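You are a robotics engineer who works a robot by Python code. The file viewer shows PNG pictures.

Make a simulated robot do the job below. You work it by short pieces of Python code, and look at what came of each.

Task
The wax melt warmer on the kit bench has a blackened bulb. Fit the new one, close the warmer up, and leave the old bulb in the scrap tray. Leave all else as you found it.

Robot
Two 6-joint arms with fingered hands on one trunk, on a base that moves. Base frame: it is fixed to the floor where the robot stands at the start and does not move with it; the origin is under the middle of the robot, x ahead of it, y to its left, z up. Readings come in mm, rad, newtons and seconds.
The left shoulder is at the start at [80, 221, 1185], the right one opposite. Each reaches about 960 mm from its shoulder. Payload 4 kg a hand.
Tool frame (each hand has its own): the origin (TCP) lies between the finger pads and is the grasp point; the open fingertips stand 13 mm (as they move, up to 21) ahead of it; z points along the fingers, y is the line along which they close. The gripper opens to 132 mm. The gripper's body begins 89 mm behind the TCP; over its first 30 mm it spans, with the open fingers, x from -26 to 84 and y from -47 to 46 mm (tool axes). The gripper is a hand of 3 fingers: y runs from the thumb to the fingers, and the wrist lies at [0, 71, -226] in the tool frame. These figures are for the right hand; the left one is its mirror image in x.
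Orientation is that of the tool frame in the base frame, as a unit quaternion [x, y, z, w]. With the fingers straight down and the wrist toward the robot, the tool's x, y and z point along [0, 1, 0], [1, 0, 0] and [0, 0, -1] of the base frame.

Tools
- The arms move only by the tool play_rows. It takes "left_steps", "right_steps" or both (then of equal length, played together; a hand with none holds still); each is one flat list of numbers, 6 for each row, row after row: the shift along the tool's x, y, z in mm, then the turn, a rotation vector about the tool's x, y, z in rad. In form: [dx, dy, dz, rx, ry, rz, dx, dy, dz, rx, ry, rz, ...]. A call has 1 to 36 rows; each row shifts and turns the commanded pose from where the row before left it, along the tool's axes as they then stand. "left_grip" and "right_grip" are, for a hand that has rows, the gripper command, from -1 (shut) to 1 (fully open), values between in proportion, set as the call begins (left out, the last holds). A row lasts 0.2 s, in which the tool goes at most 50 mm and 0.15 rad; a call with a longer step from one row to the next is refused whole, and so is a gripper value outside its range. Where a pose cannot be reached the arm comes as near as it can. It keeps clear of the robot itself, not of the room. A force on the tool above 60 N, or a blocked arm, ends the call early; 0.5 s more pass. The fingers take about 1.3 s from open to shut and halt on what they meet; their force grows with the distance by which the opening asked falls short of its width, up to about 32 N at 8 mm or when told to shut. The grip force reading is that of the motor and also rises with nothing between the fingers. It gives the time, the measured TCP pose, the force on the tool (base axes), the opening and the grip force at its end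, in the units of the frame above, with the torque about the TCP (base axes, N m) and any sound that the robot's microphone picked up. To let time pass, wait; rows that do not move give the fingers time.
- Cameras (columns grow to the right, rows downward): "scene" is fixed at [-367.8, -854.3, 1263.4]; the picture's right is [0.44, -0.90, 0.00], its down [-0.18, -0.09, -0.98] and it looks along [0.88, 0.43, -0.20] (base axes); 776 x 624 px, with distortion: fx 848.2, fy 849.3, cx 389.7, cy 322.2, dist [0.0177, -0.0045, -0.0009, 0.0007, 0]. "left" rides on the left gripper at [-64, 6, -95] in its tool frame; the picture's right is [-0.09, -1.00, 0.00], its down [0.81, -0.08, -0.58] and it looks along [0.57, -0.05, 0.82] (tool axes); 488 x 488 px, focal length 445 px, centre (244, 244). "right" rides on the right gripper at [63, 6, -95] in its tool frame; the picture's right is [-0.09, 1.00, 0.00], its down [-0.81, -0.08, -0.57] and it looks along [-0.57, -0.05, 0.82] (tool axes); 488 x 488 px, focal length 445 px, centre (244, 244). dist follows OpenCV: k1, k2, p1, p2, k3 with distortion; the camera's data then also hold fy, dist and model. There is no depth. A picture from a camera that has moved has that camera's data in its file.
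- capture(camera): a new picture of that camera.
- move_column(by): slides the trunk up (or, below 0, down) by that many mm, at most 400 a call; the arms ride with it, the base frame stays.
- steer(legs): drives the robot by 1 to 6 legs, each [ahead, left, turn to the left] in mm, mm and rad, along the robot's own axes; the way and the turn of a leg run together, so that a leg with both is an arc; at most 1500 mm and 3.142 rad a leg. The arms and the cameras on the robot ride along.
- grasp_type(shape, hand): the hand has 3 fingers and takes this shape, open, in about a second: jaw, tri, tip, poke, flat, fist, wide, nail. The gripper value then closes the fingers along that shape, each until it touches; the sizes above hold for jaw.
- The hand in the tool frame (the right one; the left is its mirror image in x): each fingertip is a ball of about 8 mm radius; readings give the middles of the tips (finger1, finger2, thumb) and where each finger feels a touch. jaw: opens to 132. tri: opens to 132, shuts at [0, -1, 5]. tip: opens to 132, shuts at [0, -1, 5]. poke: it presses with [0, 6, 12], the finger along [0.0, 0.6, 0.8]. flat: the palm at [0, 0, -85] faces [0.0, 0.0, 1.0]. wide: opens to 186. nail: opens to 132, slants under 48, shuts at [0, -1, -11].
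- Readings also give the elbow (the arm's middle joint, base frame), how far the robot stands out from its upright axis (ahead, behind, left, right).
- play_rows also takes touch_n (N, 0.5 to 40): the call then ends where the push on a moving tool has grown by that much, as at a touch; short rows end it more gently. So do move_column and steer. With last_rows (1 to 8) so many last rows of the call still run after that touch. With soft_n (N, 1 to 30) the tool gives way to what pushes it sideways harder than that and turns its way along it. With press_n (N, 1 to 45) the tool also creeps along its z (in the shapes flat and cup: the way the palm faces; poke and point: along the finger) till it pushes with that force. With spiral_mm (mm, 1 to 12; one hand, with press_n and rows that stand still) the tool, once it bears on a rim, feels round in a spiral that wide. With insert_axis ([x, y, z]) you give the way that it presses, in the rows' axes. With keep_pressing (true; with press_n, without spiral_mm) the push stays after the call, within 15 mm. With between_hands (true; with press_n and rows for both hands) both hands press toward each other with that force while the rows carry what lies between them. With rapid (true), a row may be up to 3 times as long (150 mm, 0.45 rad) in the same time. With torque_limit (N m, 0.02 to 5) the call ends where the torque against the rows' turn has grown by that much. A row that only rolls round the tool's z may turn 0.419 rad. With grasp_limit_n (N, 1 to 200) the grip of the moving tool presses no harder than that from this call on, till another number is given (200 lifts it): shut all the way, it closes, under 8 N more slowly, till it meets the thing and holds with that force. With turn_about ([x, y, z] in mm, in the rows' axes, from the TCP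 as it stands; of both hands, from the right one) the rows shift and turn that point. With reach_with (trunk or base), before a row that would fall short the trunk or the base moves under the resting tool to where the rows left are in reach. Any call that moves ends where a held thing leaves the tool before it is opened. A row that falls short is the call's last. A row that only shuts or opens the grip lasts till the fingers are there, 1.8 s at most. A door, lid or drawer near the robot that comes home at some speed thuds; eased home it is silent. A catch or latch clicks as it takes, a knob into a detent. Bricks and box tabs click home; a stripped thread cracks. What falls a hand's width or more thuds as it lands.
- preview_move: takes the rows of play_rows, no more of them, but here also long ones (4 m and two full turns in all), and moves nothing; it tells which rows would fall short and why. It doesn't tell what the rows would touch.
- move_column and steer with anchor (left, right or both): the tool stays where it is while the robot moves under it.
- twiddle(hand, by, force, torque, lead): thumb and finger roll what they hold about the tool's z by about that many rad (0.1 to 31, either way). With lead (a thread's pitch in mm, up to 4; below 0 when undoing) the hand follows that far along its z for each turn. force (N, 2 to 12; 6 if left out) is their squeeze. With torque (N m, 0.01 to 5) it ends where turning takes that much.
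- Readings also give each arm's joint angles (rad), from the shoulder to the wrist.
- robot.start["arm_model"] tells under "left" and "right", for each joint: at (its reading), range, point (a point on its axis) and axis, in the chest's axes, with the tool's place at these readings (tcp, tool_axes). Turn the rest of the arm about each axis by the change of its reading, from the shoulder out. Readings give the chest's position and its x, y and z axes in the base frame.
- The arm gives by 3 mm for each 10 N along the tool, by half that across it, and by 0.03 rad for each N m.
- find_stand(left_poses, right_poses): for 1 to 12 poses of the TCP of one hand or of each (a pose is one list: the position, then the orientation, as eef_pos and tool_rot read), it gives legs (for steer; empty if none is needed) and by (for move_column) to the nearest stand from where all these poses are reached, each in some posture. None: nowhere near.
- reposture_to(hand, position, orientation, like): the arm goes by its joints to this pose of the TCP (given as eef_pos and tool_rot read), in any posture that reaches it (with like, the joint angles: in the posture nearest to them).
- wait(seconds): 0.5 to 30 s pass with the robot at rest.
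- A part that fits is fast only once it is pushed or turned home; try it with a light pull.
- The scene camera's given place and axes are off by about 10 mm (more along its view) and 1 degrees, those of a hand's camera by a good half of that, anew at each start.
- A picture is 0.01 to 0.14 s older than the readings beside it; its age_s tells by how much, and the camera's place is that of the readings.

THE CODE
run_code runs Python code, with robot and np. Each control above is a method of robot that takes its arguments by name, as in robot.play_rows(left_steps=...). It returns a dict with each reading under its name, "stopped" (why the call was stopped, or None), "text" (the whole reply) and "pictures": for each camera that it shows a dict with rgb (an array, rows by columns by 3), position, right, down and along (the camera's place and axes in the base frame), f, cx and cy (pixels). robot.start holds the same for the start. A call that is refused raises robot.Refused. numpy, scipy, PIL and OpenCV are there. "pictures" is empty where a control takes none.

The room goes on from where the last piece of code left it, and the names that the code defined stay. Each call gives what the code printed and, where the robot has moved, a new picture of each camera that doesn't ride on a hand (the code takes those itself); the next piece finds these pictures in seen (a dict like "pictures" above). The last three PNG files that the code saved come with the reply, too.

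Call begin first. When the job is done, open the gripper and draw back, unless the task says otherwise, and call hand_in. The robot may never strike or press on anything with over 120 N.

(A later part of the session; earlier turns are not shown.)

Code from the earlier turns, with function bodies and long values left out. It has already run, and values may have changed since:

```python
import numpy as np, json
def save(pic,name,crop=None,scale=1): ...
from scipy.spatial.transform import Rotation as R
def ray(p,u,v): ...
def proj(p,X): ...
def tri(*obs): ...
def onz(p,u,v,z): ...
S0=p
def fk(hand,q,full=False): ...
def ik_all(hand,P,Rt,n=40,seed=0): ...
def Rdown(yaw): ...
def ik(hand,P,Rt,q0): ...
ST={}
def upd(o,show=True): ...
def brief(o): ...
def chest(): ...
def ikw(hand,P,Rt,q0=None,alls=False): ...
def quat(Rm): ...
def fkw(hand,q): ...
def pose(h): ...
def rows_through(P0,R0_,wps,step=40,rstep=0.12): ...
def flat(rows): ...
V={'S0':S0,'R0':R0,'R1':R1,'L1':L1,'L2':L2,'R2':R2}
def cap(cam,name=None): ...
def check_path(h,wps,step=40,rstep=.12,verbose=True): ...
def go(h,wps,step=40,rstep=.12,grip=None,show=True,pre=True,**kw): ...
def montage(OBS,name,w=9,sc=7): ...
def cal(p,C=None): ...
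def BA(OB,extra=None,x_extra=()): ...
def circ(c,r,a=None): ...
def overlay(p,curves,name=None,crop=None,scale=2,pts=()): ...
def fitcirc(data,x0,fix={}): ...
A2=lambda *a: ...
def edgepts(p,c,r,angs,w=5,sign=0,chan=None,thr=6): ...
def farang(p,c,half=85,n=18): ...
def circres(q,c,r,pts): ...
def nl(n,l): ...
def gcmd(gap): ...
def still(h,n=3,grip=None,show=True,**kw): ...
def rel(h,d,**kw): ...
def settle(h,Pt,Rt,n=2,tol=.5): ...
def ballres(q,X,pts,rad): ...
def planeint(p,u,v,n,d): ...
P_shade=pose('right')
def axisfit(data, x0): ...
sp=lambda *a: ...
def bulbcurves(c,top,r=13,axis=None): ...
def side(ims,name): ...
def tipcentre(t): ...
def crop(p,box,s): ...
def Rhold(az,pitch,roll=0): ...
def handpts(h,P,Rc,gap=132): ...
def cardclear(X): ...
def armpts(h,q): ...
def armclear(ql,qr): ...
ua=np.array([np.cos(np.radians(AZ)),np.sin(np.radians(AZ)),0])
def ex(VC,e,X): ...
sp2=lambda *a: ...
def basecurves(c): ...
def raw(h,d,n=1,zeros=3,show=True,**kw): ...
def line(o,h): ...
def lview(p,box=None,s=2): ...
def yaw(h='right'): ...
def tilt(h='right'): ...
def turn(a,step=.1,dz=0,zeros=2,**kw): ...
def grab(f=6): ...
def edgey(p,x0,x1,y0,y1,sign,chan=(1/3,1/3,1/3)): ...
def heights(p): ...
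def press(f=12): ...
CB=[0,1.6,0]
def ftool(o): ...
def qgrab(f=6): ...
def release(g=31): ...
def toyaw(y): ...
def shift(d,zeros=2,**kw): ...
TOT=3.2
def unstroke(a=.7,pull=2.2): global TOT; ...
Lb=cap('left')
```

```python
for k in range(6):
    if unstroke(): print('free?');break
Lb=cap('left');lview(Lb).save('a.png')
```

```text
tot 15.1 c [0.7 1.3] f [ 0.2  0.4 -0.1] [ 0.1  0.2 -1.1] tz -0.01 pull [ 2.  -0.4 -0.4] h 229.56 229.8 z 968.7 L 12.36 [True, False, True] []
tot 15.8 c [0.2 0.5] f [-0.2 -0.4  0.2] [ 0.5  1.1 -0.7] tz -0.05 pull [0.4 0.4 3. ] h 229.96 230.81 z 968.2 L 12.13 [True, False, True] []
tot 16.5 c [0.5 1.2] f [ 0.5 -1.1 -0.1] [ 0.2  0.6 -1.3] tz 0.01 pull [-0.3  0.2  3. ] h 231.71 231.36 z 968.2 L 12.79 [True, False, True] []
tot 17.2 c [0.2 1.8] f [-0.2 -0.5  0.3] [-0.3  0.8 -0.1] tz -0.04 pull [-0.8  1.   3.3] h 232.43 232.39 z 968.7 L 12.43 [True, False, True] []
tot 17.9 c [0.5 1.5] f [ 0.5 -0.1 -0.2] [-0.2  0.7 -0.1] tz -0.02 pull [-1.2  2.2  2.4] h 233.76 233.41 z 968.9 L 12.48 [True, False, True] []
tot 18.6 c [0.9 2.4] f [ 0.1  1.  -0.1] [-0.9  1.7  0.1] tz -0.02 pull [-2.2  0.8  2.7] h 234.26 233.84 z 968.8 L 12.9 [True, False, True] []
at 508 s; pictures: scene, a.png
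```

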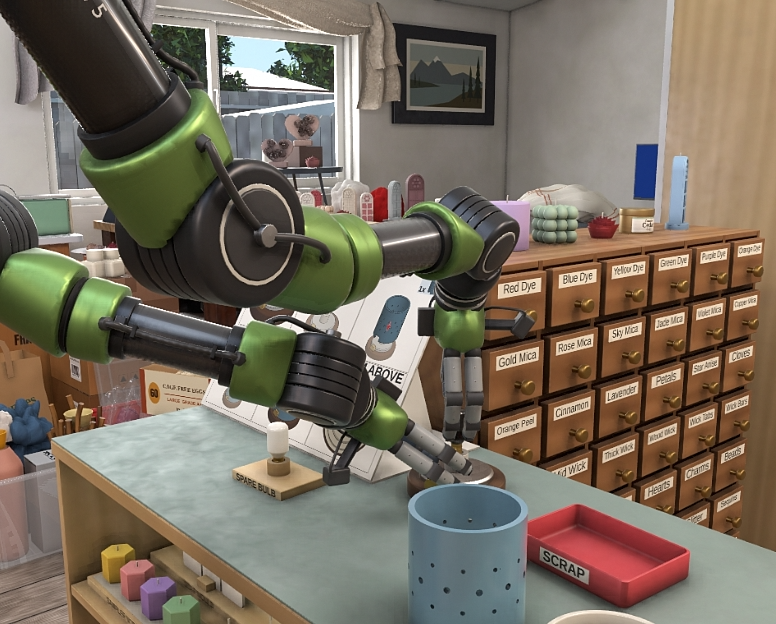

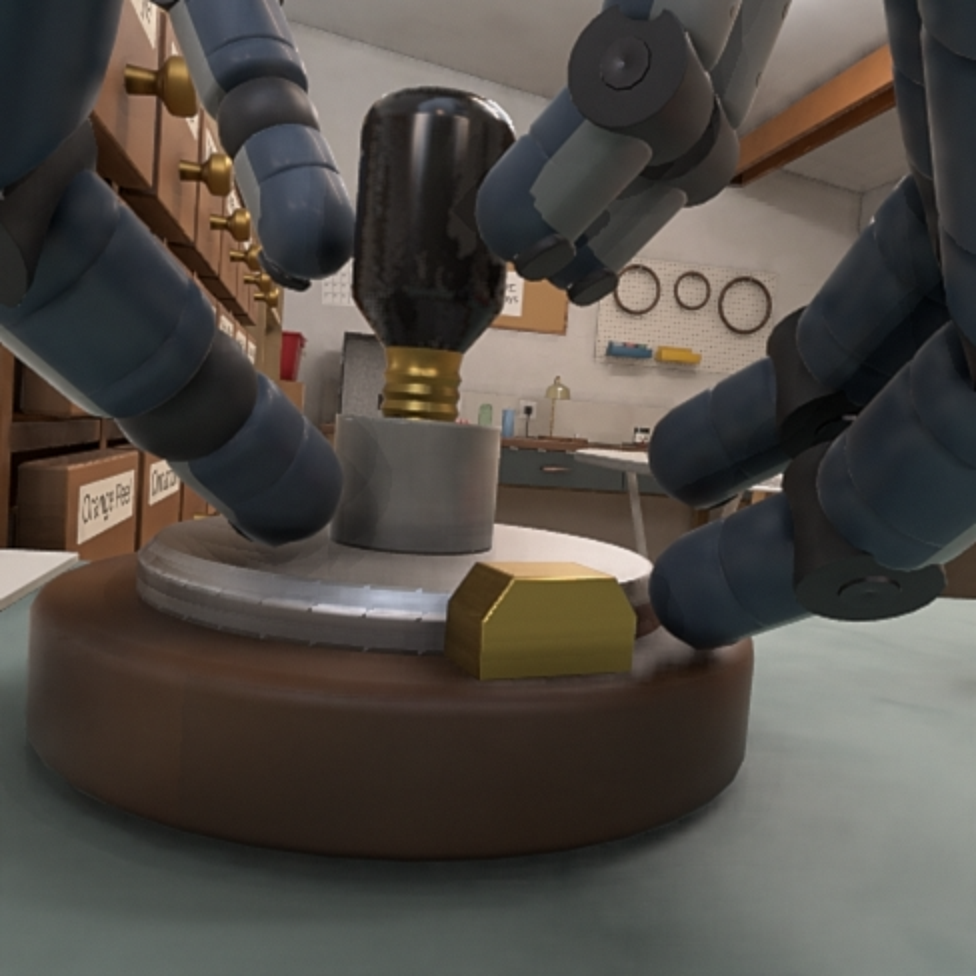

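```python
shift([0,0,-3])
def unstroke(a=.7):
    global TOT
    o,c=qgrab();f0=ftool(o)
    o=turn(-a,step=.08,dz=-a*2.9/6.283,zeros=3,turn_about=CB);TOT+=a
    f1=ftool(o);tz=o['right_torque'][2];h1=heights(cap('left'))[2];up=0
    for p_ in (2,1.2,1.2,1.2):
        o=shift([0,0,-p_],zeros=3);up+=p_;f2=ftool(o);h2=heights(cap('left'))[2]
        if f2[2]>2 : break
    print(f'tot {TOT:.1f} c',c,'f',f0,f1,'tz',tz,'up',up,'pull',f2,'h',h1,h2,'z',o['right_eef_pos'][2],'L',o['left_mean force'][2],[l for l in o['text'].split('\n') if 'sound' in l])
    if h2-h1>2.2 or f2[2]<2: return True
    shift([0,0,up-.5],zeros=1);release();turn(a,step=.14,turn_about=CB)
    d=np.r_[(c-CB[:2])*.5,0]
    if np.linalg.norm(d)>.4: shift(d,zeros=1)
    return False
for k in range(5):
    if unstroke(): print('free?');break
Lb=cap('left');lview(Lb).save('a.png')
```

```text
tot 19.3 c [0.7 0.6] f [-1.3 -0.8  0.2] [ 1.1 -1.6 -0.4] tz 0.03 up 3.2 pull [ 1.6 -0.1  4. ] h 235.5 235.16 z 972.6 L 12.91 []
tot 20.0 c [-0.4  0.9] f [-0.2  0.1 -0.1] [ 0.3  0.6 -1.4] tz 0.0 up 5.6000000000000005 pull [-0.2  0.2  0. ] h 235.35 252.16 z 977.8 L 12.26 []
free?
at 533 s; pictures: scene, a.png
```

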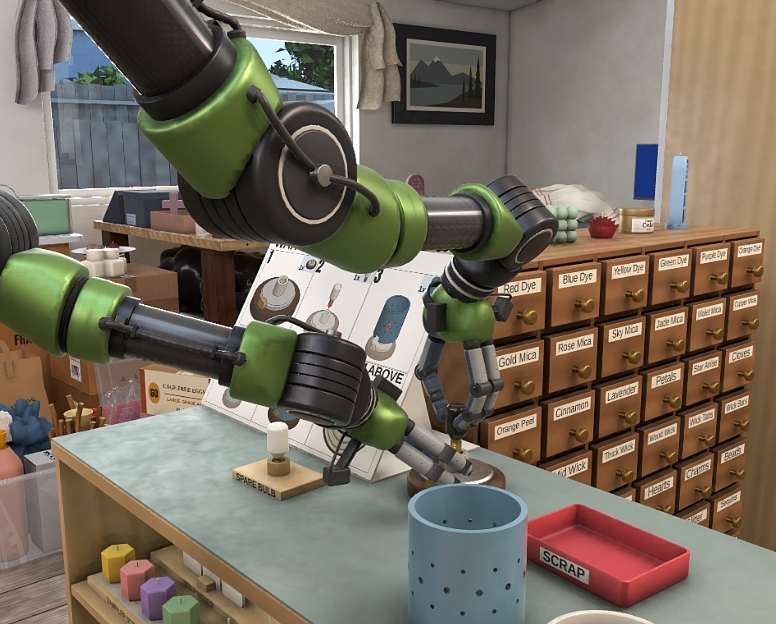

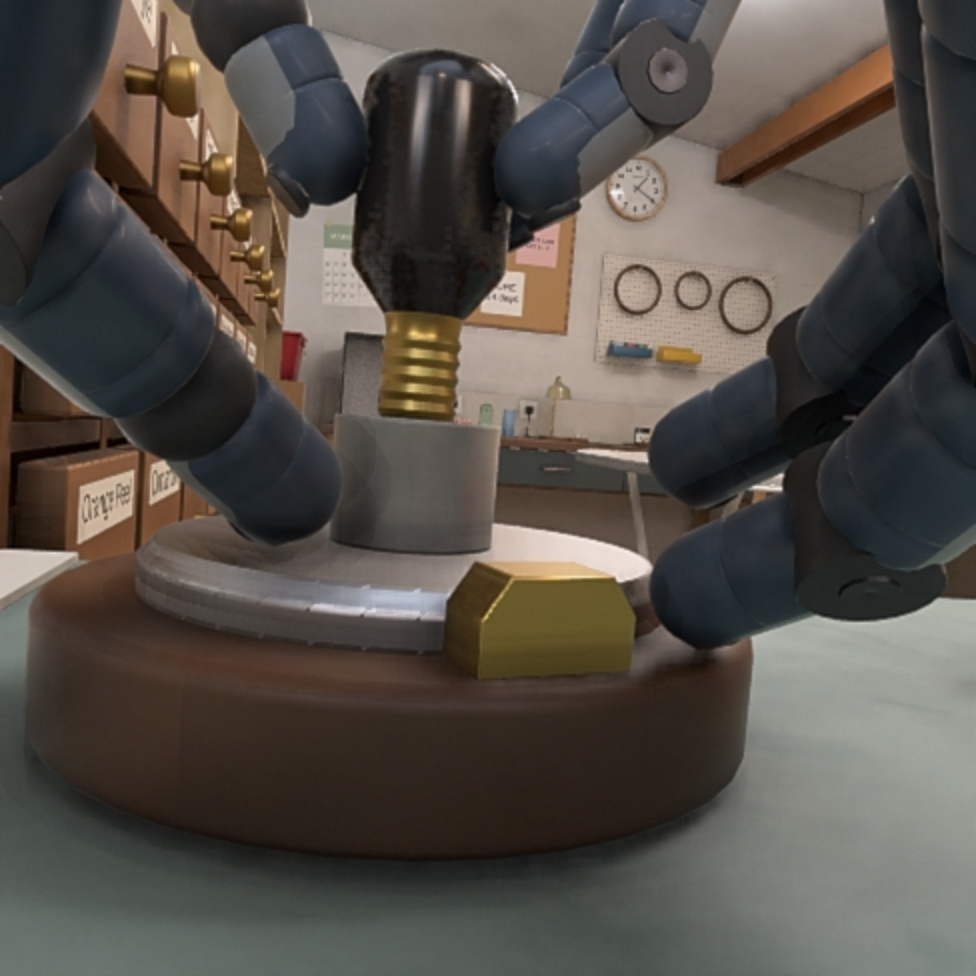

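```python
G_free=pose('right');print(G_free[0],yaw(),tilt(),tipcentre(ST['right_fingertips']))
Rfree=cap('right','Rfree');Lfree=cap('left','Lfree')
o=shift([0,0,-8],zeros=3);line(o,'right')
G_free8=pose('right');Rf8=cap('right','Rf8');Lf8=cap('left','Lf8');Sf8=cap('scene','Sf8')
side([lview(Lf8,s=1.5),crop(Rf8,(0,0,488,488),1.5)],'a.png')
o=upd(robot.play_rows(right_steps=[0,0,-4,0,0,0]*8+[0]*12),False);line(o,'right')
Rf40=cap('right','Rf40');Lf40=cap('left','Lf40')
side([lview(Lf40,s=1.5),crop(Rf40,(0,0,488,488),1.5)],'b.png')
```

```text
[ 501.4 -515.9  977.8] -108.75516452289651 [-0.012  0.004] (array([-0.4,  0.9]), 19.1)
right [502.4, -515.6, 986.6] F [0.27, 0.17, 0.03] T [0.0, 0.01, 0.0] gap 17.5 gf 6.3 touch [[8.3, 10.8, 5.8], [-6.3, 12.4, 5.0], [1.2, -11.5, 3.7]] []
right [501.8, -516.0, 1015.7] F [0.01, -0.07, 0.49] T [0.03, -0.04, 0.0] gap 17.5 gf 5.8 touch [[8.4, 10.0, 5.9], [-6.7, 12.3, 5.1], [0.5, -12.4, 3.8]] []
at 537 s; pictures: scene, a.png, b.png
```

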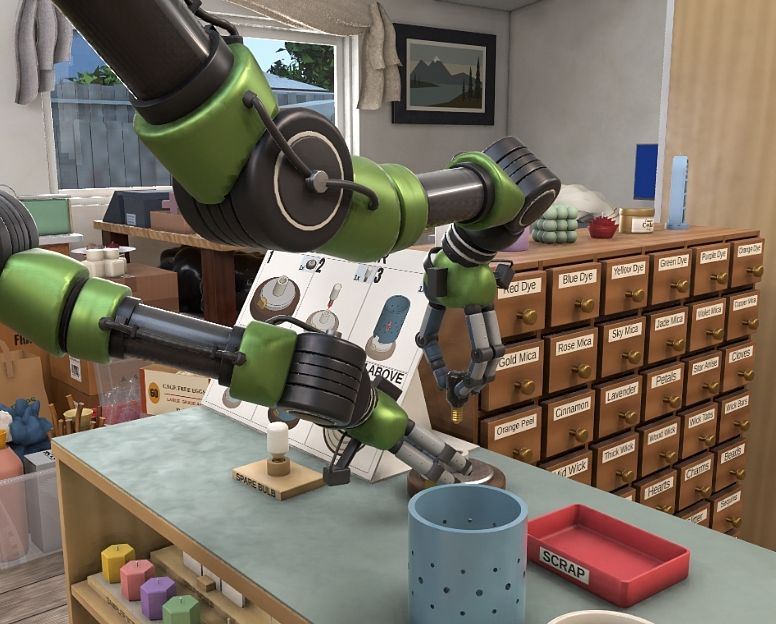

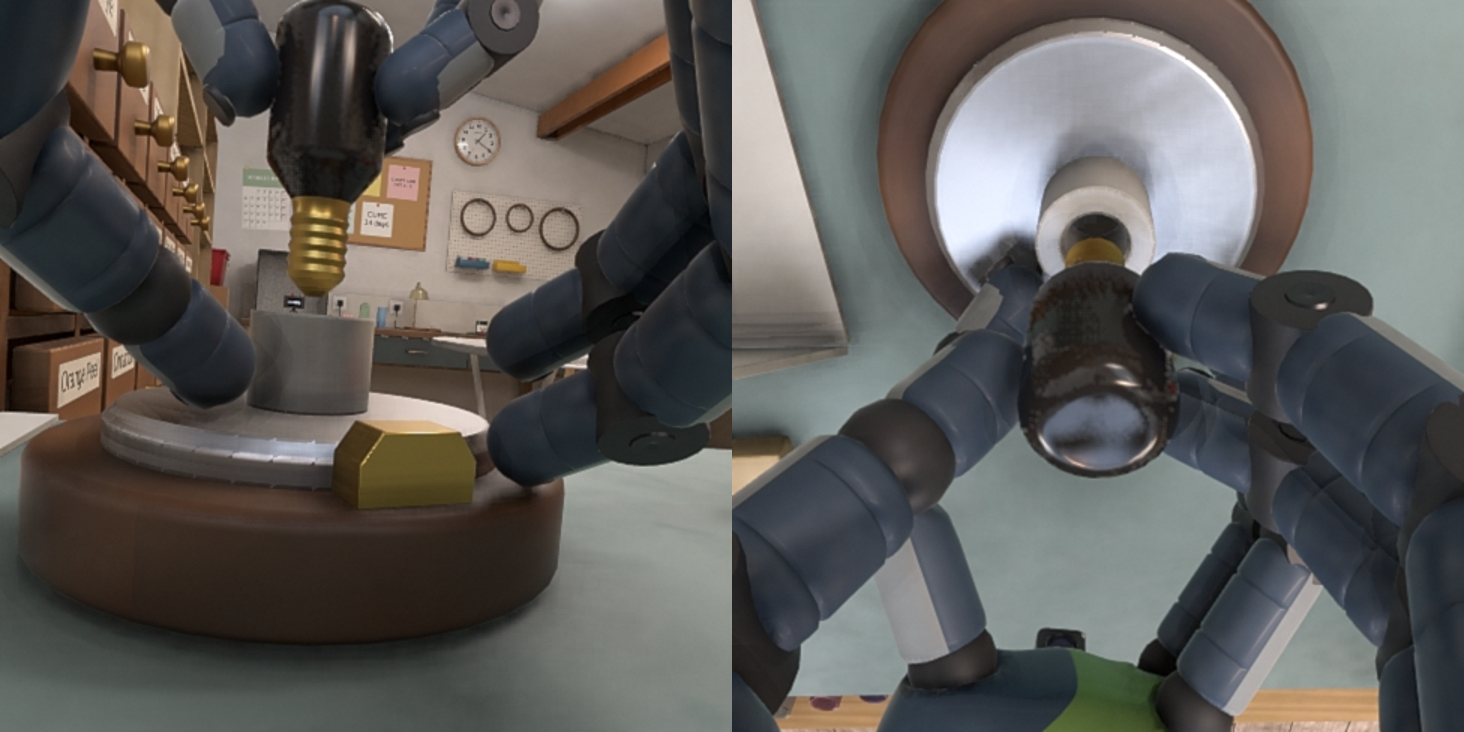

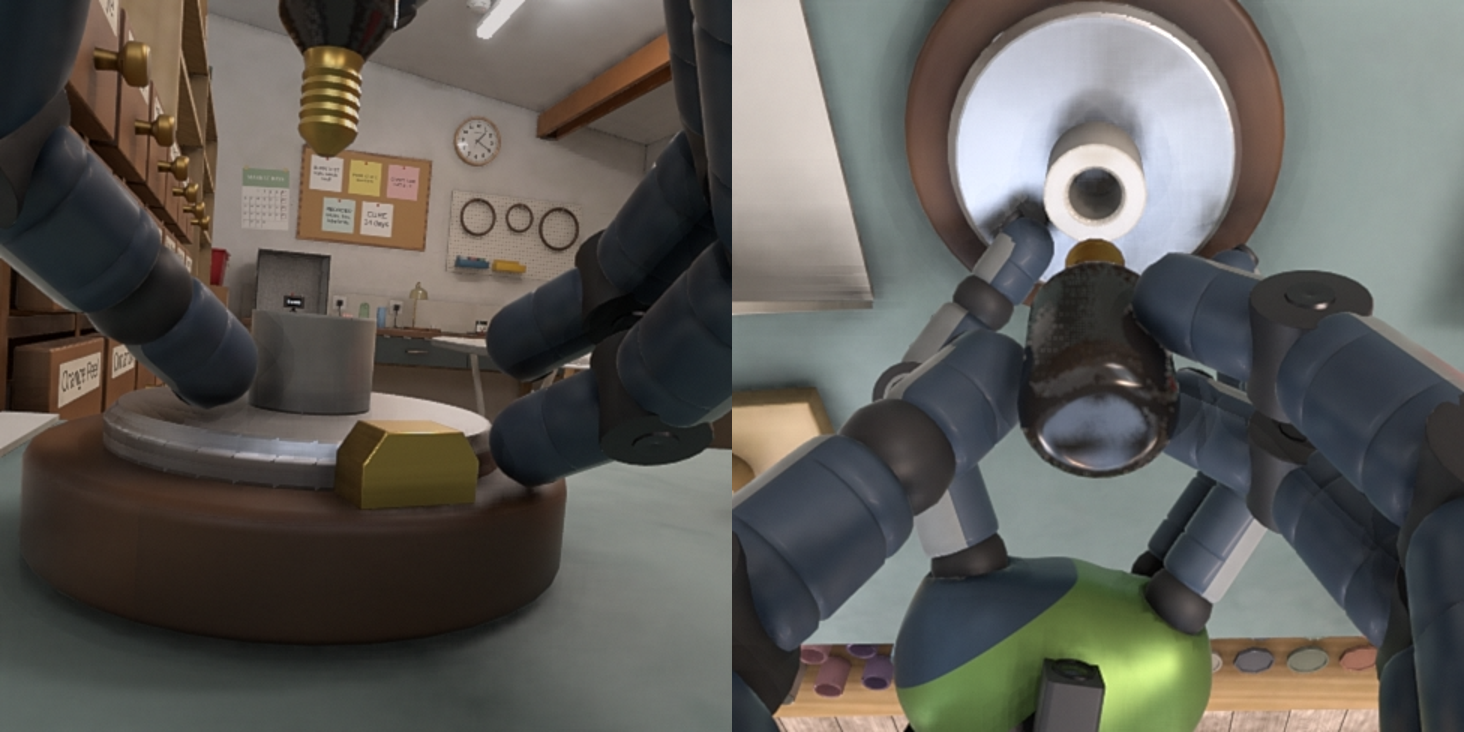

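```python
Lhold=pose('left');print(Lhold[0],ST['left_joint angles'])
o=raw('left',[0,0,12],n=8,show=False);line(o,'left')
Rh2=pose('left')[1]
go('left',[(Lhold[0]+ua*50+[0,0,30],Rh2),(Lhold[0]+ua*80+[0,0,90],Rh2),([430,-360,1065],Rh2)],step=15,show=False)
qpark,c=ikw('left',[450,-130,1090],Rhold(160,40));print(qpark,c,cardclear(handpts('left',np.array([450,-130,1090.]),Rhold(160,40),44)))
go('left',([450,-130,1090],Rhold(160,40)),step=30)
# tray rim corners
cs=[tri((cal(S0),380+a[0]/3,400+a[1]/3),(cal(V[k]),b[0]/2,b[1]/2)) for a,k,b in [((405,382),'R2',(495,253)),((593,313),'R2',(334,163)),((928,455),'R0',(788,708)),((735,546),'R0',(686,680))]]
print(cs)
TC=np.mean([c[0] for c in cs],0);print(TC)
```

```text
[ 472.4 -512.1  923.3] [-0.707, 0.36, 0.0, 0.937, -1.126, -1.183, -0.365]
left [470.1, -512.0, 930.7] F [-0.24, 0.07, -0.02] T [-0.03, 0.02, -0.01] gap 43.2 gf 0.1 touch None []
[-0.112 -0.406  0.     2.266 -0.871 -1.244 -1.065] 1.6021777761358498e-28 208.0588719371638
t=546.2 stopped=None
 left: p=[449.5, -131.9, 1090.2] F=[0.0, 0.5, -0.2] T=[0.01, 0.04, 0.0] gap=43.2 gf=0.1
 right: p=[502.9, -516.3, 1015.4] F=[-0.6, -0.6, 0.2] T=[0.0, 0.02, 0.01] gap=17.5 gf=5.7
 right_touch: [[8.0, 11.5, 6.1], [-7.8, 11.8, 5.3], [1.0, -12.2, 4.1]]
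 left joints allow a turn about the tool's z of: [1.222, -3.491]
[(array([ 388.697, -628.196,  907.851]), [0.4, 0.4]), (array([ 473.114, -671.162,  908.033]), [0.0, 0.0]), (array([ 410.776, -792.084,  907.081]), [1.2, 1.2]), (array([ 325.317, -749.553,  907.397]), [0.5, 0.5])]
[ 399.476 -710.249  907.59 ]
at 546 s; pictures: scene
```

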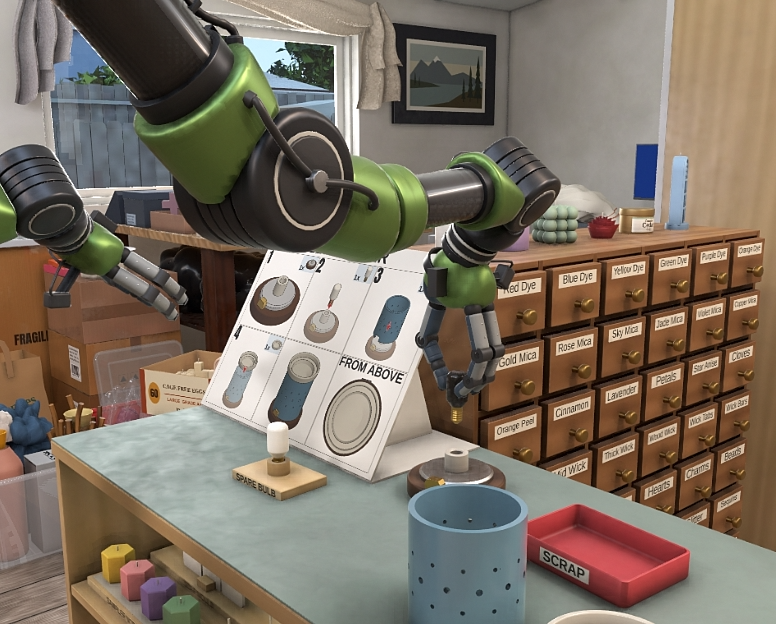

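```python
def shadeclear(h,q,gap=30):
    P,Rc,_=fkw(h,q);a=armpts(h,q);hp=handpts(h,P,Rc,gap);a=np.r_[a,np.c_[hp,np.zeros(len(hp))]]
    dr=np.maximum(np.linalg.norm(a[:,:2]-P_shade[0][:2],axis=1)-50,0);dz=np.maximum(a[:,2]-988,0)
    return float((np.hypot(dr,dz)-a[:,3]).min())
def trace(h,wps,step=40,rstep=.12,every=2):
    rows=rows_through(*pose(h),wps,step,rstep);P,Rc=pose(h);q=np.array(ST[h+'_joint angles'])
    for i,r_ in enumerate(rows):
        P=P+Rc@r_[:3];Rc=Rc@R.from_rotvec(r_[3:]).as_matrix();q,c=ikw(h,P,Rc,q)
        if i%every==0 or i==len(rows)-1 or c>1e-6: print(P.round(),q.round(2),c<1e-6,'shade',round(shadeclear(h,q)),'card',round(cardclear(handpts(h,P,Rc,30))))
for fh in(-70,-85):
    Rt=Rhold(fh+180,38);f=np.array([np.cos(np.radians(fh)),np.sin(np.radians(fh)),0])
    Pt=np.array([TC[0],TC[1],918])-f*14
    print(fh);trace('right',[([470,-600,1020],Rdown(-125)),(Pt+[0,0,80],Rt),(Pt,Rt)])
```

```text
-70
[ 492. -544. 1017.] [-0.09  0.62  0.    1.04 -2.45  1.56 -1.41] True shade 165 card 65
[ 470. -600. 1020.] [ 0.    0.56  0.    1.15 -2.46  1.54 -1.32] True shade 134 card 126
[ 455. -619. 1016.] [ 0.    0.41  0.    1.37 -2.58  1.42 -1.28] True shade 113 card 145
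[ 440. -639. 1011.] [-0.01  0.28  0.    1.53 -2.7   1.25 -1.26] True shade 93 card 165
[ 425. -658. 1007.] [-0.03  0.17  0.    1.61 -2.84  1.04 -1.22] True shade 75 card 183
[ 417. -668. 1005.] [-0.02  0.11  0.    1.64 -2.86  0.92 -1.24] False shade 67 card 189
[ 410. -678. 1002.] [-0.01  0.06  0.    1.65 -2.86  0.8  -1.27] False shade 61 card 195
[ 402. -687. 1000.] [ 0.01  0.02  0.    1.65 -2.86  0.66 -1.31] False shade 57 card 198
[ 395. -697.  998.] [ 0.02 -0.02  0.    1.63 -2.86  0.51 -1.34] False shade 45 card 201
[ 395. -697.  958.] [ 0.   -0.    0.    1.49 -2.86  0.39 -1.35] False shade 12 card 191
[ 395. -697.  918.] [-0.01  0.03  0.    1.34 -2.86  0.27 -1.36] False shade -19 card 183
-85
[ 492. -544. 1017.] [-0.09  0.62  0.    1.04 -2.45  1.56 -1.41] True shade 165 card 65
[ 470. -600. 1020.] [ 0.    0.56  0.    1.15 -2.46  1.54 -1.32] True shade 134 card 126
[ 457. -618. 1016.] [-0.01  0.43  0.    1.36 -2.6   1.41 -1.23] True shade 116 card 141
[ 444. -635. 1012.] [-0.04  0.31  0.    1.49 -2.76  1.25 -1.15] True shade 98 card 159
[ 431. -653. 1008.] [-0.04  0.21  0.    1.58 -2.86  1.07 -1.1 ] False shade 80 card 169
[ 424. -661. 1006.] [-0.02  0.16  0.    1.6  -2.86  0.98 -1.12] False shade 72 card 171
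[ 418. -670. 1004.] [ 0.    0.12  0.    1.62 -2.86  0.87 -1.14] False shade 65 card 172
[ 411. -679. 1002.] [ 0.02  0.07  0.    1.63 -2.86  0.75 -1.17] False shade 60 card 173
[ 405. -688. 1000.] [ 0.03  0.03  0.    1.63 -2.86  0.61 -1.2 ] False shade 56 card 174
[ 398. -696.  998.] [ 0.04 -0.01  0.    1.61 -2.86  0.46 -1.23] False shade 42 card 176
[ 398. -696.  958.] [ 0.03  0.01  0.    1.47 -2.86  0.34 -1.24] False shade 11 card 169
[ 398. -696.  918.] [ 0.01  0.05  0.    1.3  -2.86  0.21 -1.24] False shade -22 card 163
at 546 s; pictures: none, as the robot has not moved
```

```python
q0=ikw('right',[TC[0],TC[1],990],Rdown(-130))[0]
out=[]
for fh in (-10,15,40,65,90):
  for tl_ in (40,50):
    for yw in (fh-90,fh-110,fh-130,fh-160):
        f=np.array([np.cos(np.radians(fh)),np.sin(np.radians(fh)),0]);ax=np.cross([0,0,-1.],f)
        Pt=np.array([TC[0],TC[1],882+50*np.cos(np.radians(tl_))+4])-f*14
        q=q0.copy();ok=True
        for s in (.33,.66,1):
            Rt=R.from_rotvec(ax*np.radians(tl_)*s).as_matrix()@Rdown(-130+(yw+130)*s)
            q,c=ikw('right',Pt+[0,0,70*(1-s)],Rt,q);ok&=c<1e-6
        if ok: print(fh,tl_,yw,q.round(2),'shade',round(shadeclear('right',q)),'minz',handpts('right',Pt,Rt,30)[:,2].min().round())
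```

```text
-10 40 -100 [ 0.37  0.23  0.    1.21 -2.19  1.44 -2.55] shade 1 minz 903.0
-10 40 -120 [ 0.38  0.19  0.    1.22 -2.01  1.3  -2.35] shade 1 minz 897.0
-10 40 -140 [ 0.38  0.14  0.    1.24 -1.85  1.11 -2.16] shade 0 minz 893.0
-10 40 -170 [ 0.34  0.07  0.    1.3  -1.65  0.77 -1.89] shade -6 minz 893.0
-10 50 -100 [ 0.4   0.19  0.    1.16 -2.06  1.36 -2.78] shade -14 minz 895.0
-10 50 -120 [ 0.42  0.17  0.    1.14 -1.84  1.26 -2.61] shade -16 minz 888.0
-10 50 -140 [ 0.41  0.13  0.    1.14 -1.62  1.12 -2.46] shade -20 minz 884.0
-10 50 -170 [ 0.37  0.07  0.    1.16 -1.3   0.85 -2.27] shade -30 minz 884.0
15 40 -75 [ 0.42  0.48  0.    0.83 -2.29  1.74 -2.94] shade 26 minz 903.0
15 40 -95 [ 0.45  0.46  0.    0.83 -2.09  1.67 -2.68] shade 29 minz 897.0
15 40 -115 [ 0.46  0.41  0.    0.87 -1.91  1.56 -2.43] shade 29 minz 893.0
15 40 -145 [ 0.47  0.3   0.    0.99 -1.7   1.3  -2.04] shade 29 minz 893.0
15 50 -95 [ 0.49  0.49  0.    0.65 -1.98  1.66 -2.92] shade 21 minz 888.0
15 50 -115 [ 0.5   0.46  0.    0.65 -1.78  1.59 -2.68] shade 23 minz 884.0
15 50 -145 [ 0.5   0.35  0.    0.77 -1.51  1.38 -2.29] shade 23 minz 884.0
at 546 s; pictures: none, as the robot has not moved
```

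```python
fh,tl_,yw=15,45,-98
f=np.array([np.cos(np.radians(fh)),np.sin(np.radians(fh)),0]);ax=np.cross([0,0,-1.],f)
Rtray=R.from_rotvec(ax*np.radians(tl_)).as_matrix()@Rdown(yw)
Ptray=np.array([TC[0],TC[1],921])-f*8
wps=[([460,-620,1020],Rdown(-120)),(Ptray+[0,0,80],Rtray),(Ptray+[0,0,22],Rtray)]
trace('right',wps,every=3)
o=go('right',wps,step=20,rstep=.07)
Rt1=cap('right');St1=cap('scene');side([crop(Rt1,(0,0,488,488),1.5),crop(St1,(480,420,720,624),3.5)],'a.png')
```

```text
[ 489. -551. 1017.] [-0.08  0.62  0.    1.03 -2.45  1.59 -1.44] True shade 161 card 72
[ 451. -632. 1018.] [ 0.09  0.52  0.    1.2  -2.39  1.62 -1.53] True shade 119 card 164
[ 426. -666. 1010.] [ 0.24  0.39  0.    1.3  -2.2   1.64 -1.9 ] True shade 105 card 210
[ 400. -701. 1003.] [ 0.41  0.36  0.    1.21 -2.01  1.72 -2.33] True shade 76 card 259
[ 392. -712.  943.] [ 0.46  0.43  0.    0.87 -1.99  1.68 -2.67] True shade 33 card 273
t=551.0 stopped=None
 left: p=[448.5, -133.6, 1089.8] F=[-0.7, 0.3, 0.3] T=[0.01, 0.0, -0.02] gap=43.2 gf=0.0
 right: p=[389.2, -711.6, 945.0] F=[-1.2, -0.6, -0.1] T=[0.0, -0.01, 0.0] gap=17.5 gf=6.4
 right_touch: [[7.3, 11.3, 6.9], [-7.4, 11.6, 4.4], [1.0, -12.0, 4.1]]
 right joints allow a turn about the tool's z of: [2.094, -0.349]
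at 551 s; pictures: scene, a.png
```

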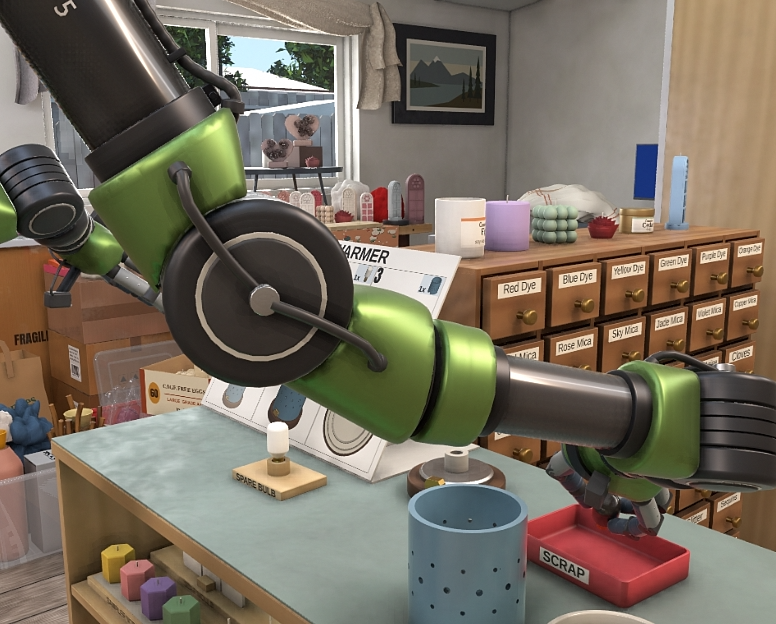

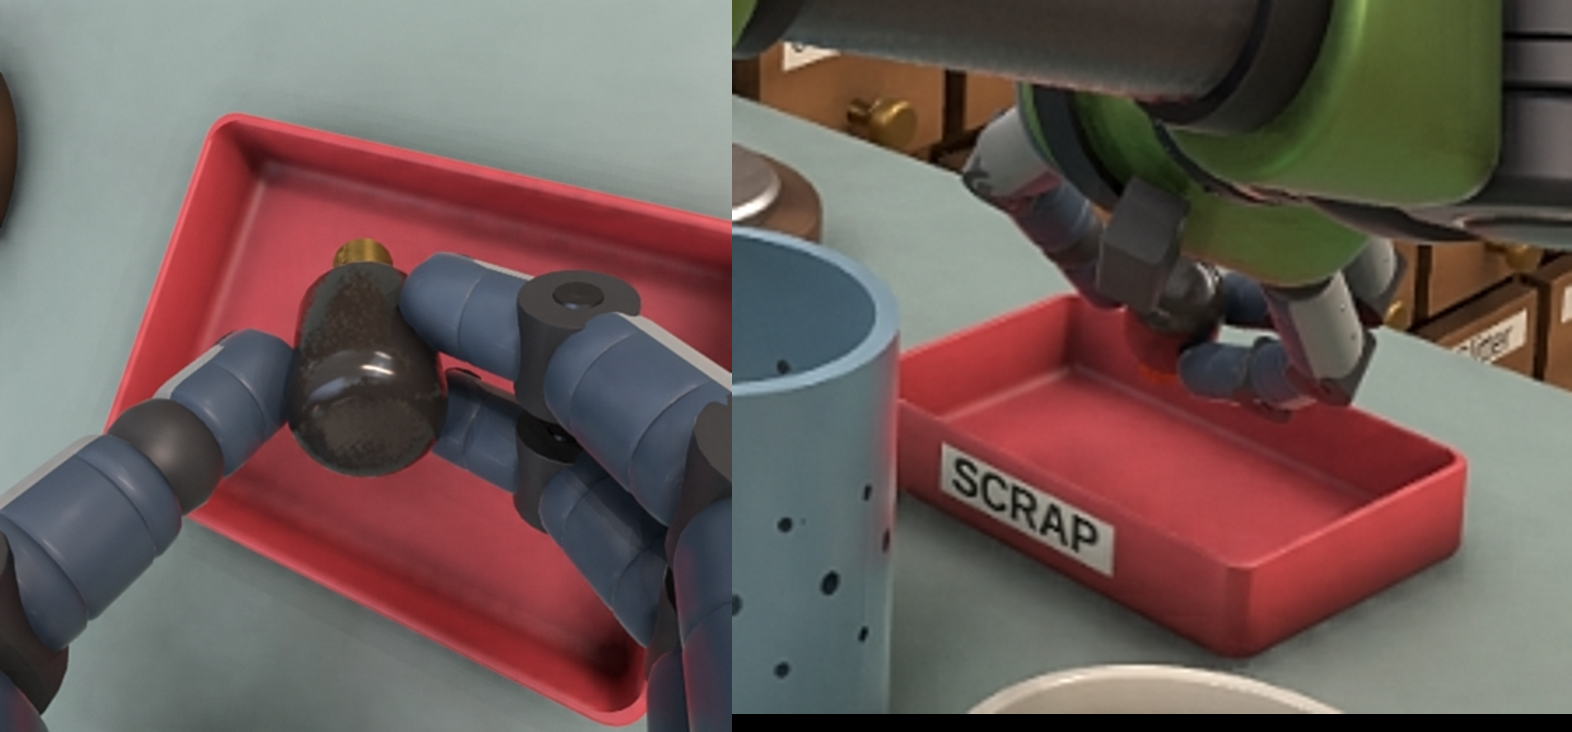

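```python
o=go('right',(Ptray+[0,0,-5],Rtray),step=1.2,touch_n=1.8,pre=False)
o=still('right',3,show=False);line(o,'right')
Rt1=cap('right');St1=cap('scene');side([crop(Rt1,(0,0,488,488),1.5),crop(St1,(480,420,720,624),3.5)],'a.png')
```

```text
t=555.9 stopped=stopped in row 22 (right hand): the force on the tool changed by as much as was asked; the commanded pose now lies on the row's line, as far along as the tool got
 left: p=[448.7, -133.5, 1089.7] F=[-1.4, -0.1, -0.6] T=[0.01, -0.02, -0.01] gap=43.2 gf=0.1
 right: p=[391.6, -711.8, 920.6] F=[0.0, 0.5, 0.1] T=[0.07, -0.03, -0.01] gap=17.4 gf=6.2
 right_touch: [[7.3, 11.4, 5.9], [-7.2, 11.1, 4.8], [1.2, -12.2, 3.8]]
 right joints allow a turn about the tool's z of: [2.094, -0.349]
 stopped in row 22 (right hand): the force on the tool changed by as much as was asked; the commanded pose now lies on the row's line, as far along as the tool got
right [391.7, -711.8, 920.7] F [0.1, -0.04, 0.67] T [-0.02, -0.01, 0.02] gap 17.4 gf 5.6 touch [[8.6, 11.2, 5.7], [-6.8, 12.1, 4.7], [0.6, -11.5, 4.0]] []
at 557 s; pictures: scene, a.png
```

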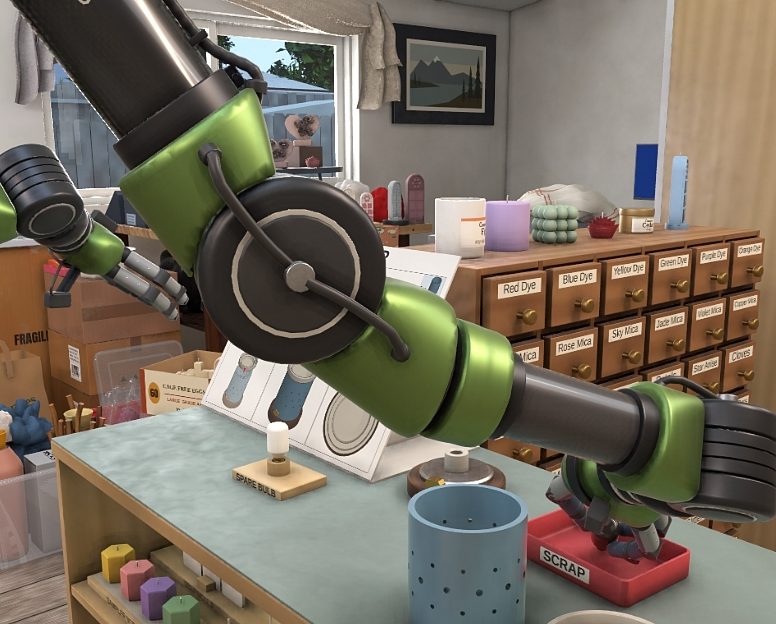

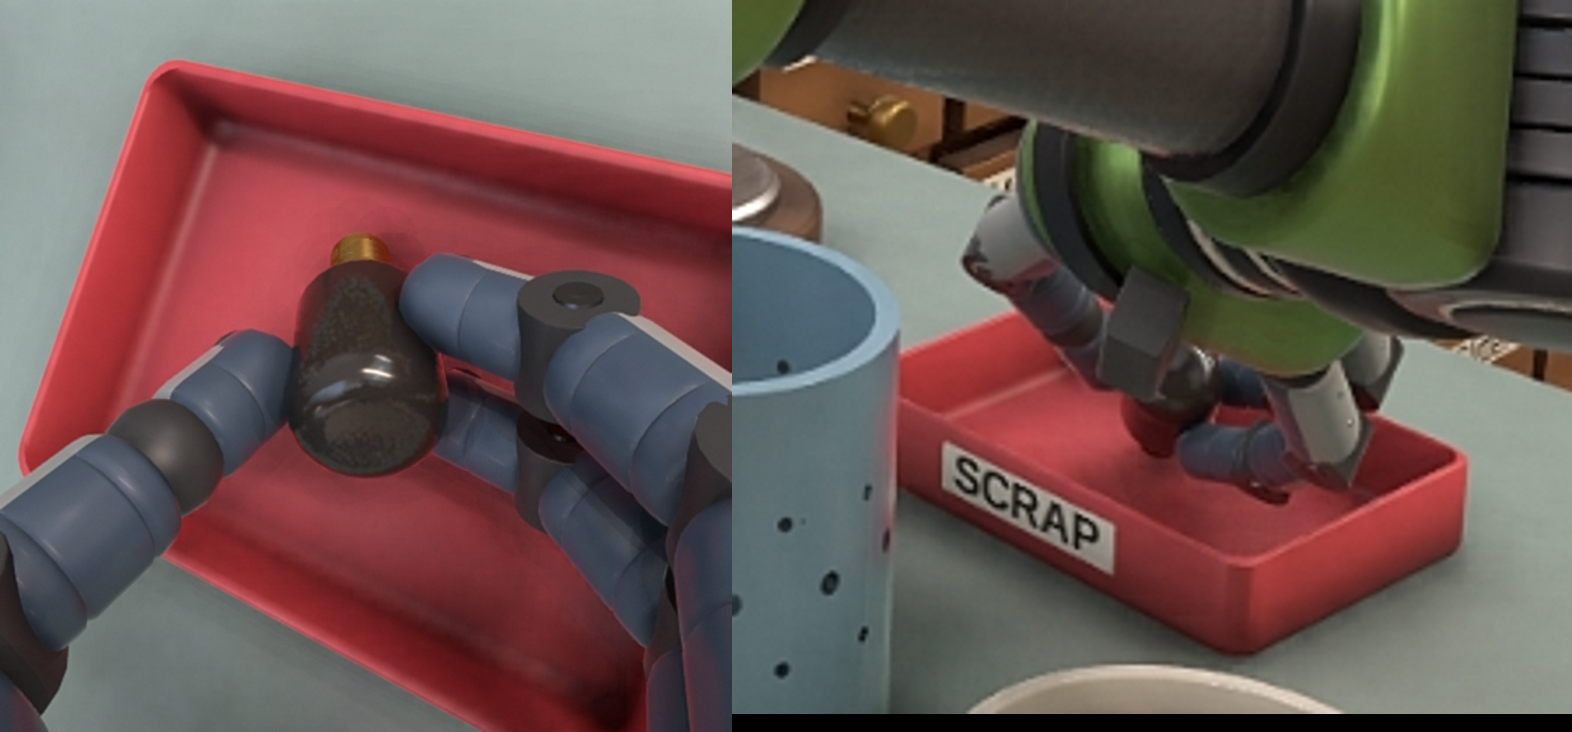

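```python
ims=[]
for g in (24,30,38):
    o=still('right',4,grip=gcmd(g),show=False);line(o,'right');print([l for l in o['text'].split('\n') if 'sound' in l or 'hear' in l]);ims.append(crop(cap('right'),(0,0,488,488),1))
side(ims,'a.png')
```

```text
right [391.8, -711.8, 920.6] F [-0.03, 0.02, 0.31] T [-0.01, 0.01, -0.02] gap 23.6 gf 0.0 touch None []
[]
right [391.8, -711.8, 920.6] F [0.18, -0.07, -0.13] T [0.03, 0.03, -0.03] gap 29.9 gf 0.0 touch None []
[]
right [391.8, -711.8, 920.6] F [0.2, 0.08, 0.06] T [0.02, 0.01, -0.01] gap 37.9 gf 0.1 touch None []
[]
at 561 s; pictures: scene, a.png
```

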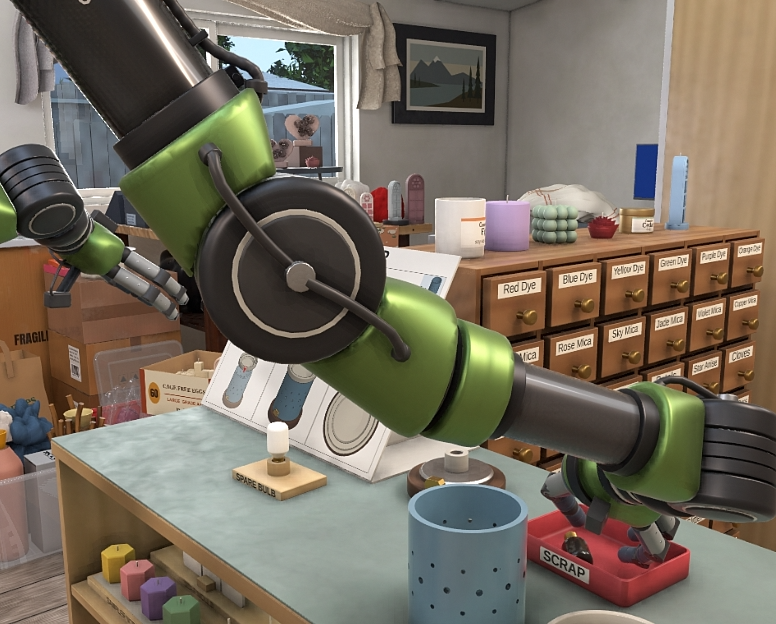

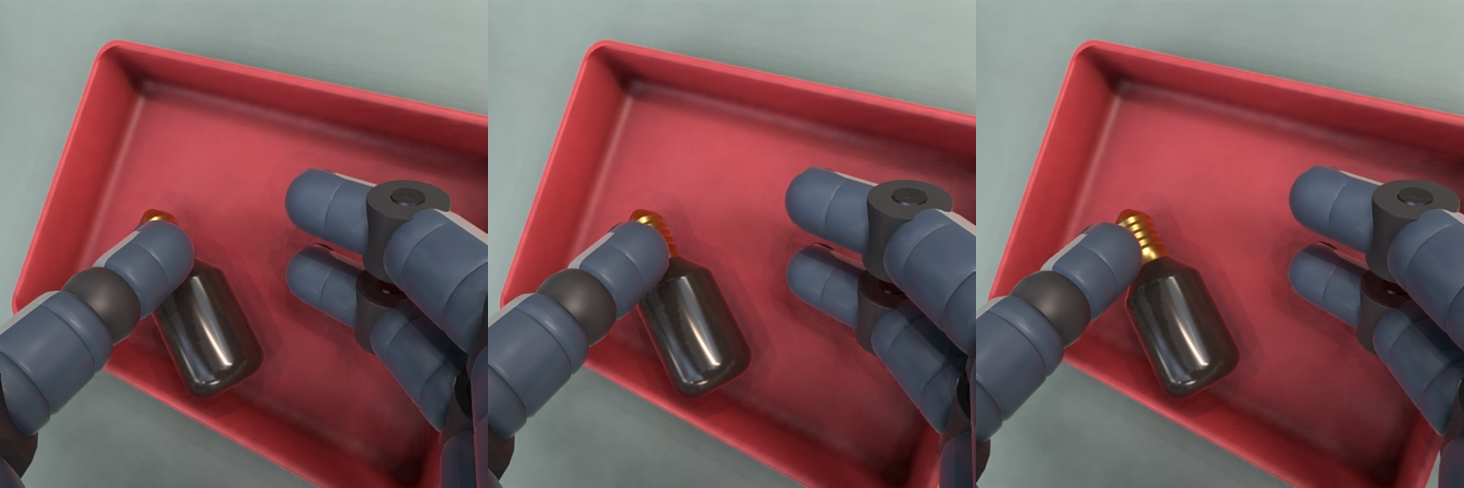

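```python
SB=np.array([442.0,-309.5]);YS=-125
wps=[(Ptray+[0,0,80],Rtray),([440,-620,1030],Rdown(-120)),([440,-450,1030],Rdown(YS)),([*SB,1000],Rdown(YS))]
print(armclear(np.array(ST['left_joint angles']),ikw('right',[*SB,940],Rdown(YS),[-.5,.3,0,1.2,-2.6,1,-.8])[0]))
trace('right',wps,every=4)
go('right',wps[0],step=12,show=False)
o=go('right',wps[1:],step=30,rstep=.1,grip=gcmd(50))
N1=cap('right','N1');Sn=cap('scene')
cs=bulbcurves(SB,952,12.6)+[circ([*SB,908],14)]
side([overlay(N1,cs,scale=1.5),overlay(Sn,cs,crop=(230,380,330,500),scale=6)],'a.png')
```

```text
151.5643262892629
[ 392. -712.  947.] [ 0.46  0.43  0.    0.9  -1.99  1.69 -2.65] True shade 35 card 272
[ 404. -689. 1008.] [ 0.36  0.35  0.    1.29 -2.07  1.7  -2.17] True shade 85 card 247
[ 428. -643. 1023.] [ 0.15  0.43  0.    1.33 -2.32  1.66 -1.62] True shade 100 card 187
[ 440. -552. 1030.] [-0.06  0.44  0.    1.37 -2.46  1.61 -1.24] True shade 120 card 106
[ 441. -415. 1022.] [-0.32  0.35  0.    1.49 -2.55  1.45 -0.98] True shade 195 card 72
[ 442. -309. 1000.] [-0.53  0.36  0.    1.41 -2.63  1.29 -0.84] True shade 235 card 95
t=567.6 stopped=None
 left: p=[449.0, -131.3, 1089.1] F=[-1.1, -0.2, -0.1] T=[0.0, -0.01, 0.01] gap=43.2 gf=0.1
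 right: p=[444.6, -307.1, 1002.1] F=[-0.4, 0.3, 0.5] T=[0.01, -0.01, -0.01] gap=49.2 gf=0.1
 right joints allow a turn about the tool's z of: [0.349, -1.396]
at 568 s; pictures: scene, a.png
```

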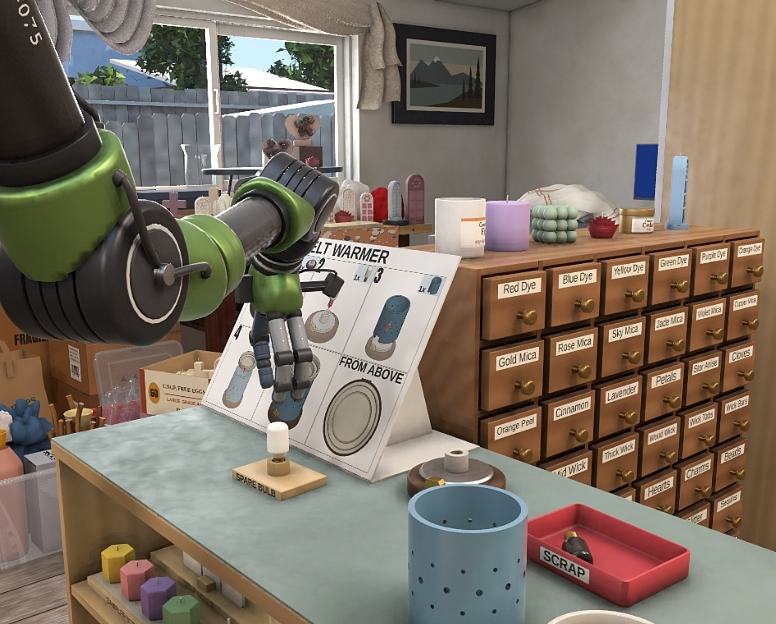

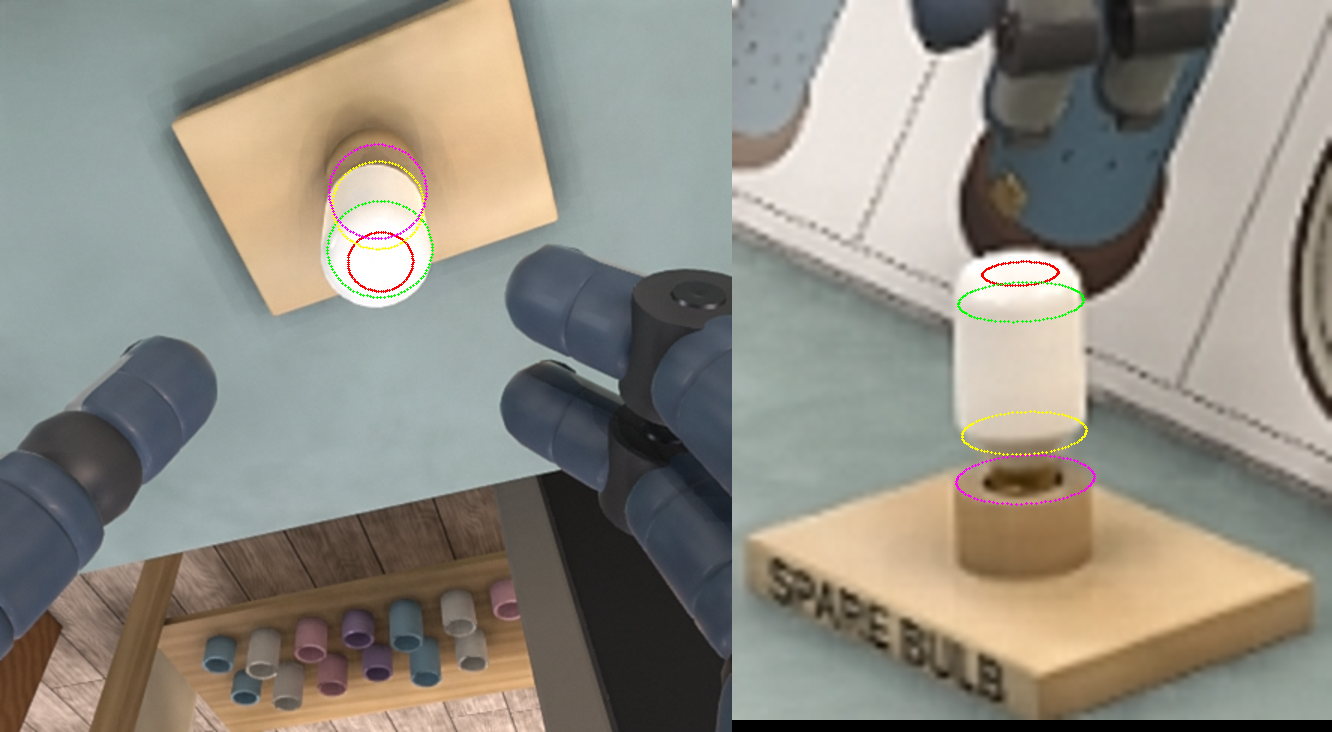

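```python
Rs=Rdown(YS);SB=np.array([442.2,-308.6]);tgt=np.array([*SB,942])-Rs@np.array(CB)
go('right',(tgt+[0,0,25],Rs),step=8,show=False,pre=False)
go('right',(tgt,Rs),step=4,touch_n=3,pre=False)
print(tilt(),yaw())
N2=cap('right','N2')
def toolcurves(p,c,top,r=12.6):
    P,Rc=p['tool'];a=np.linspace(0,2*np.pi,60)
    return [P+np.c_[c[0]+rr*np.cos(a),c[1]+rr*np.sin(a),np.full(60,top+dz)]@Rc.T for rr,dz in((r-5,0),(r,6),(r,34),(6,57))]
side([overlay(N2,toolcurves(N2,CB,-12.5),crop=(130,100,370,360),scale=3),overlay(Rf8,toolcurves(Rf8,CB,-12.5),crop=(130,100,370,360),scale=3)],'a.png')
```

```text
t=571.1 stopped=None
 left: p=[448.9, -131.3, 1089.1] F=[0.3, -0.7, 0.1] T=[0.0, 0.06, 0.0] gap=43.2 gf=0.1
 right: p=[443.0, -307.9, 943.0] F=[0.1, -1.2, 0.1] T=[0.01, 0.01, 0.0] gap=49.2 gf=0.0
 right joints allow a turn about the tool's z of: [0.349, -1.92]
[ 0. -0.] -124.91311626733379
at 571 s; pictures: scene, a.png
```

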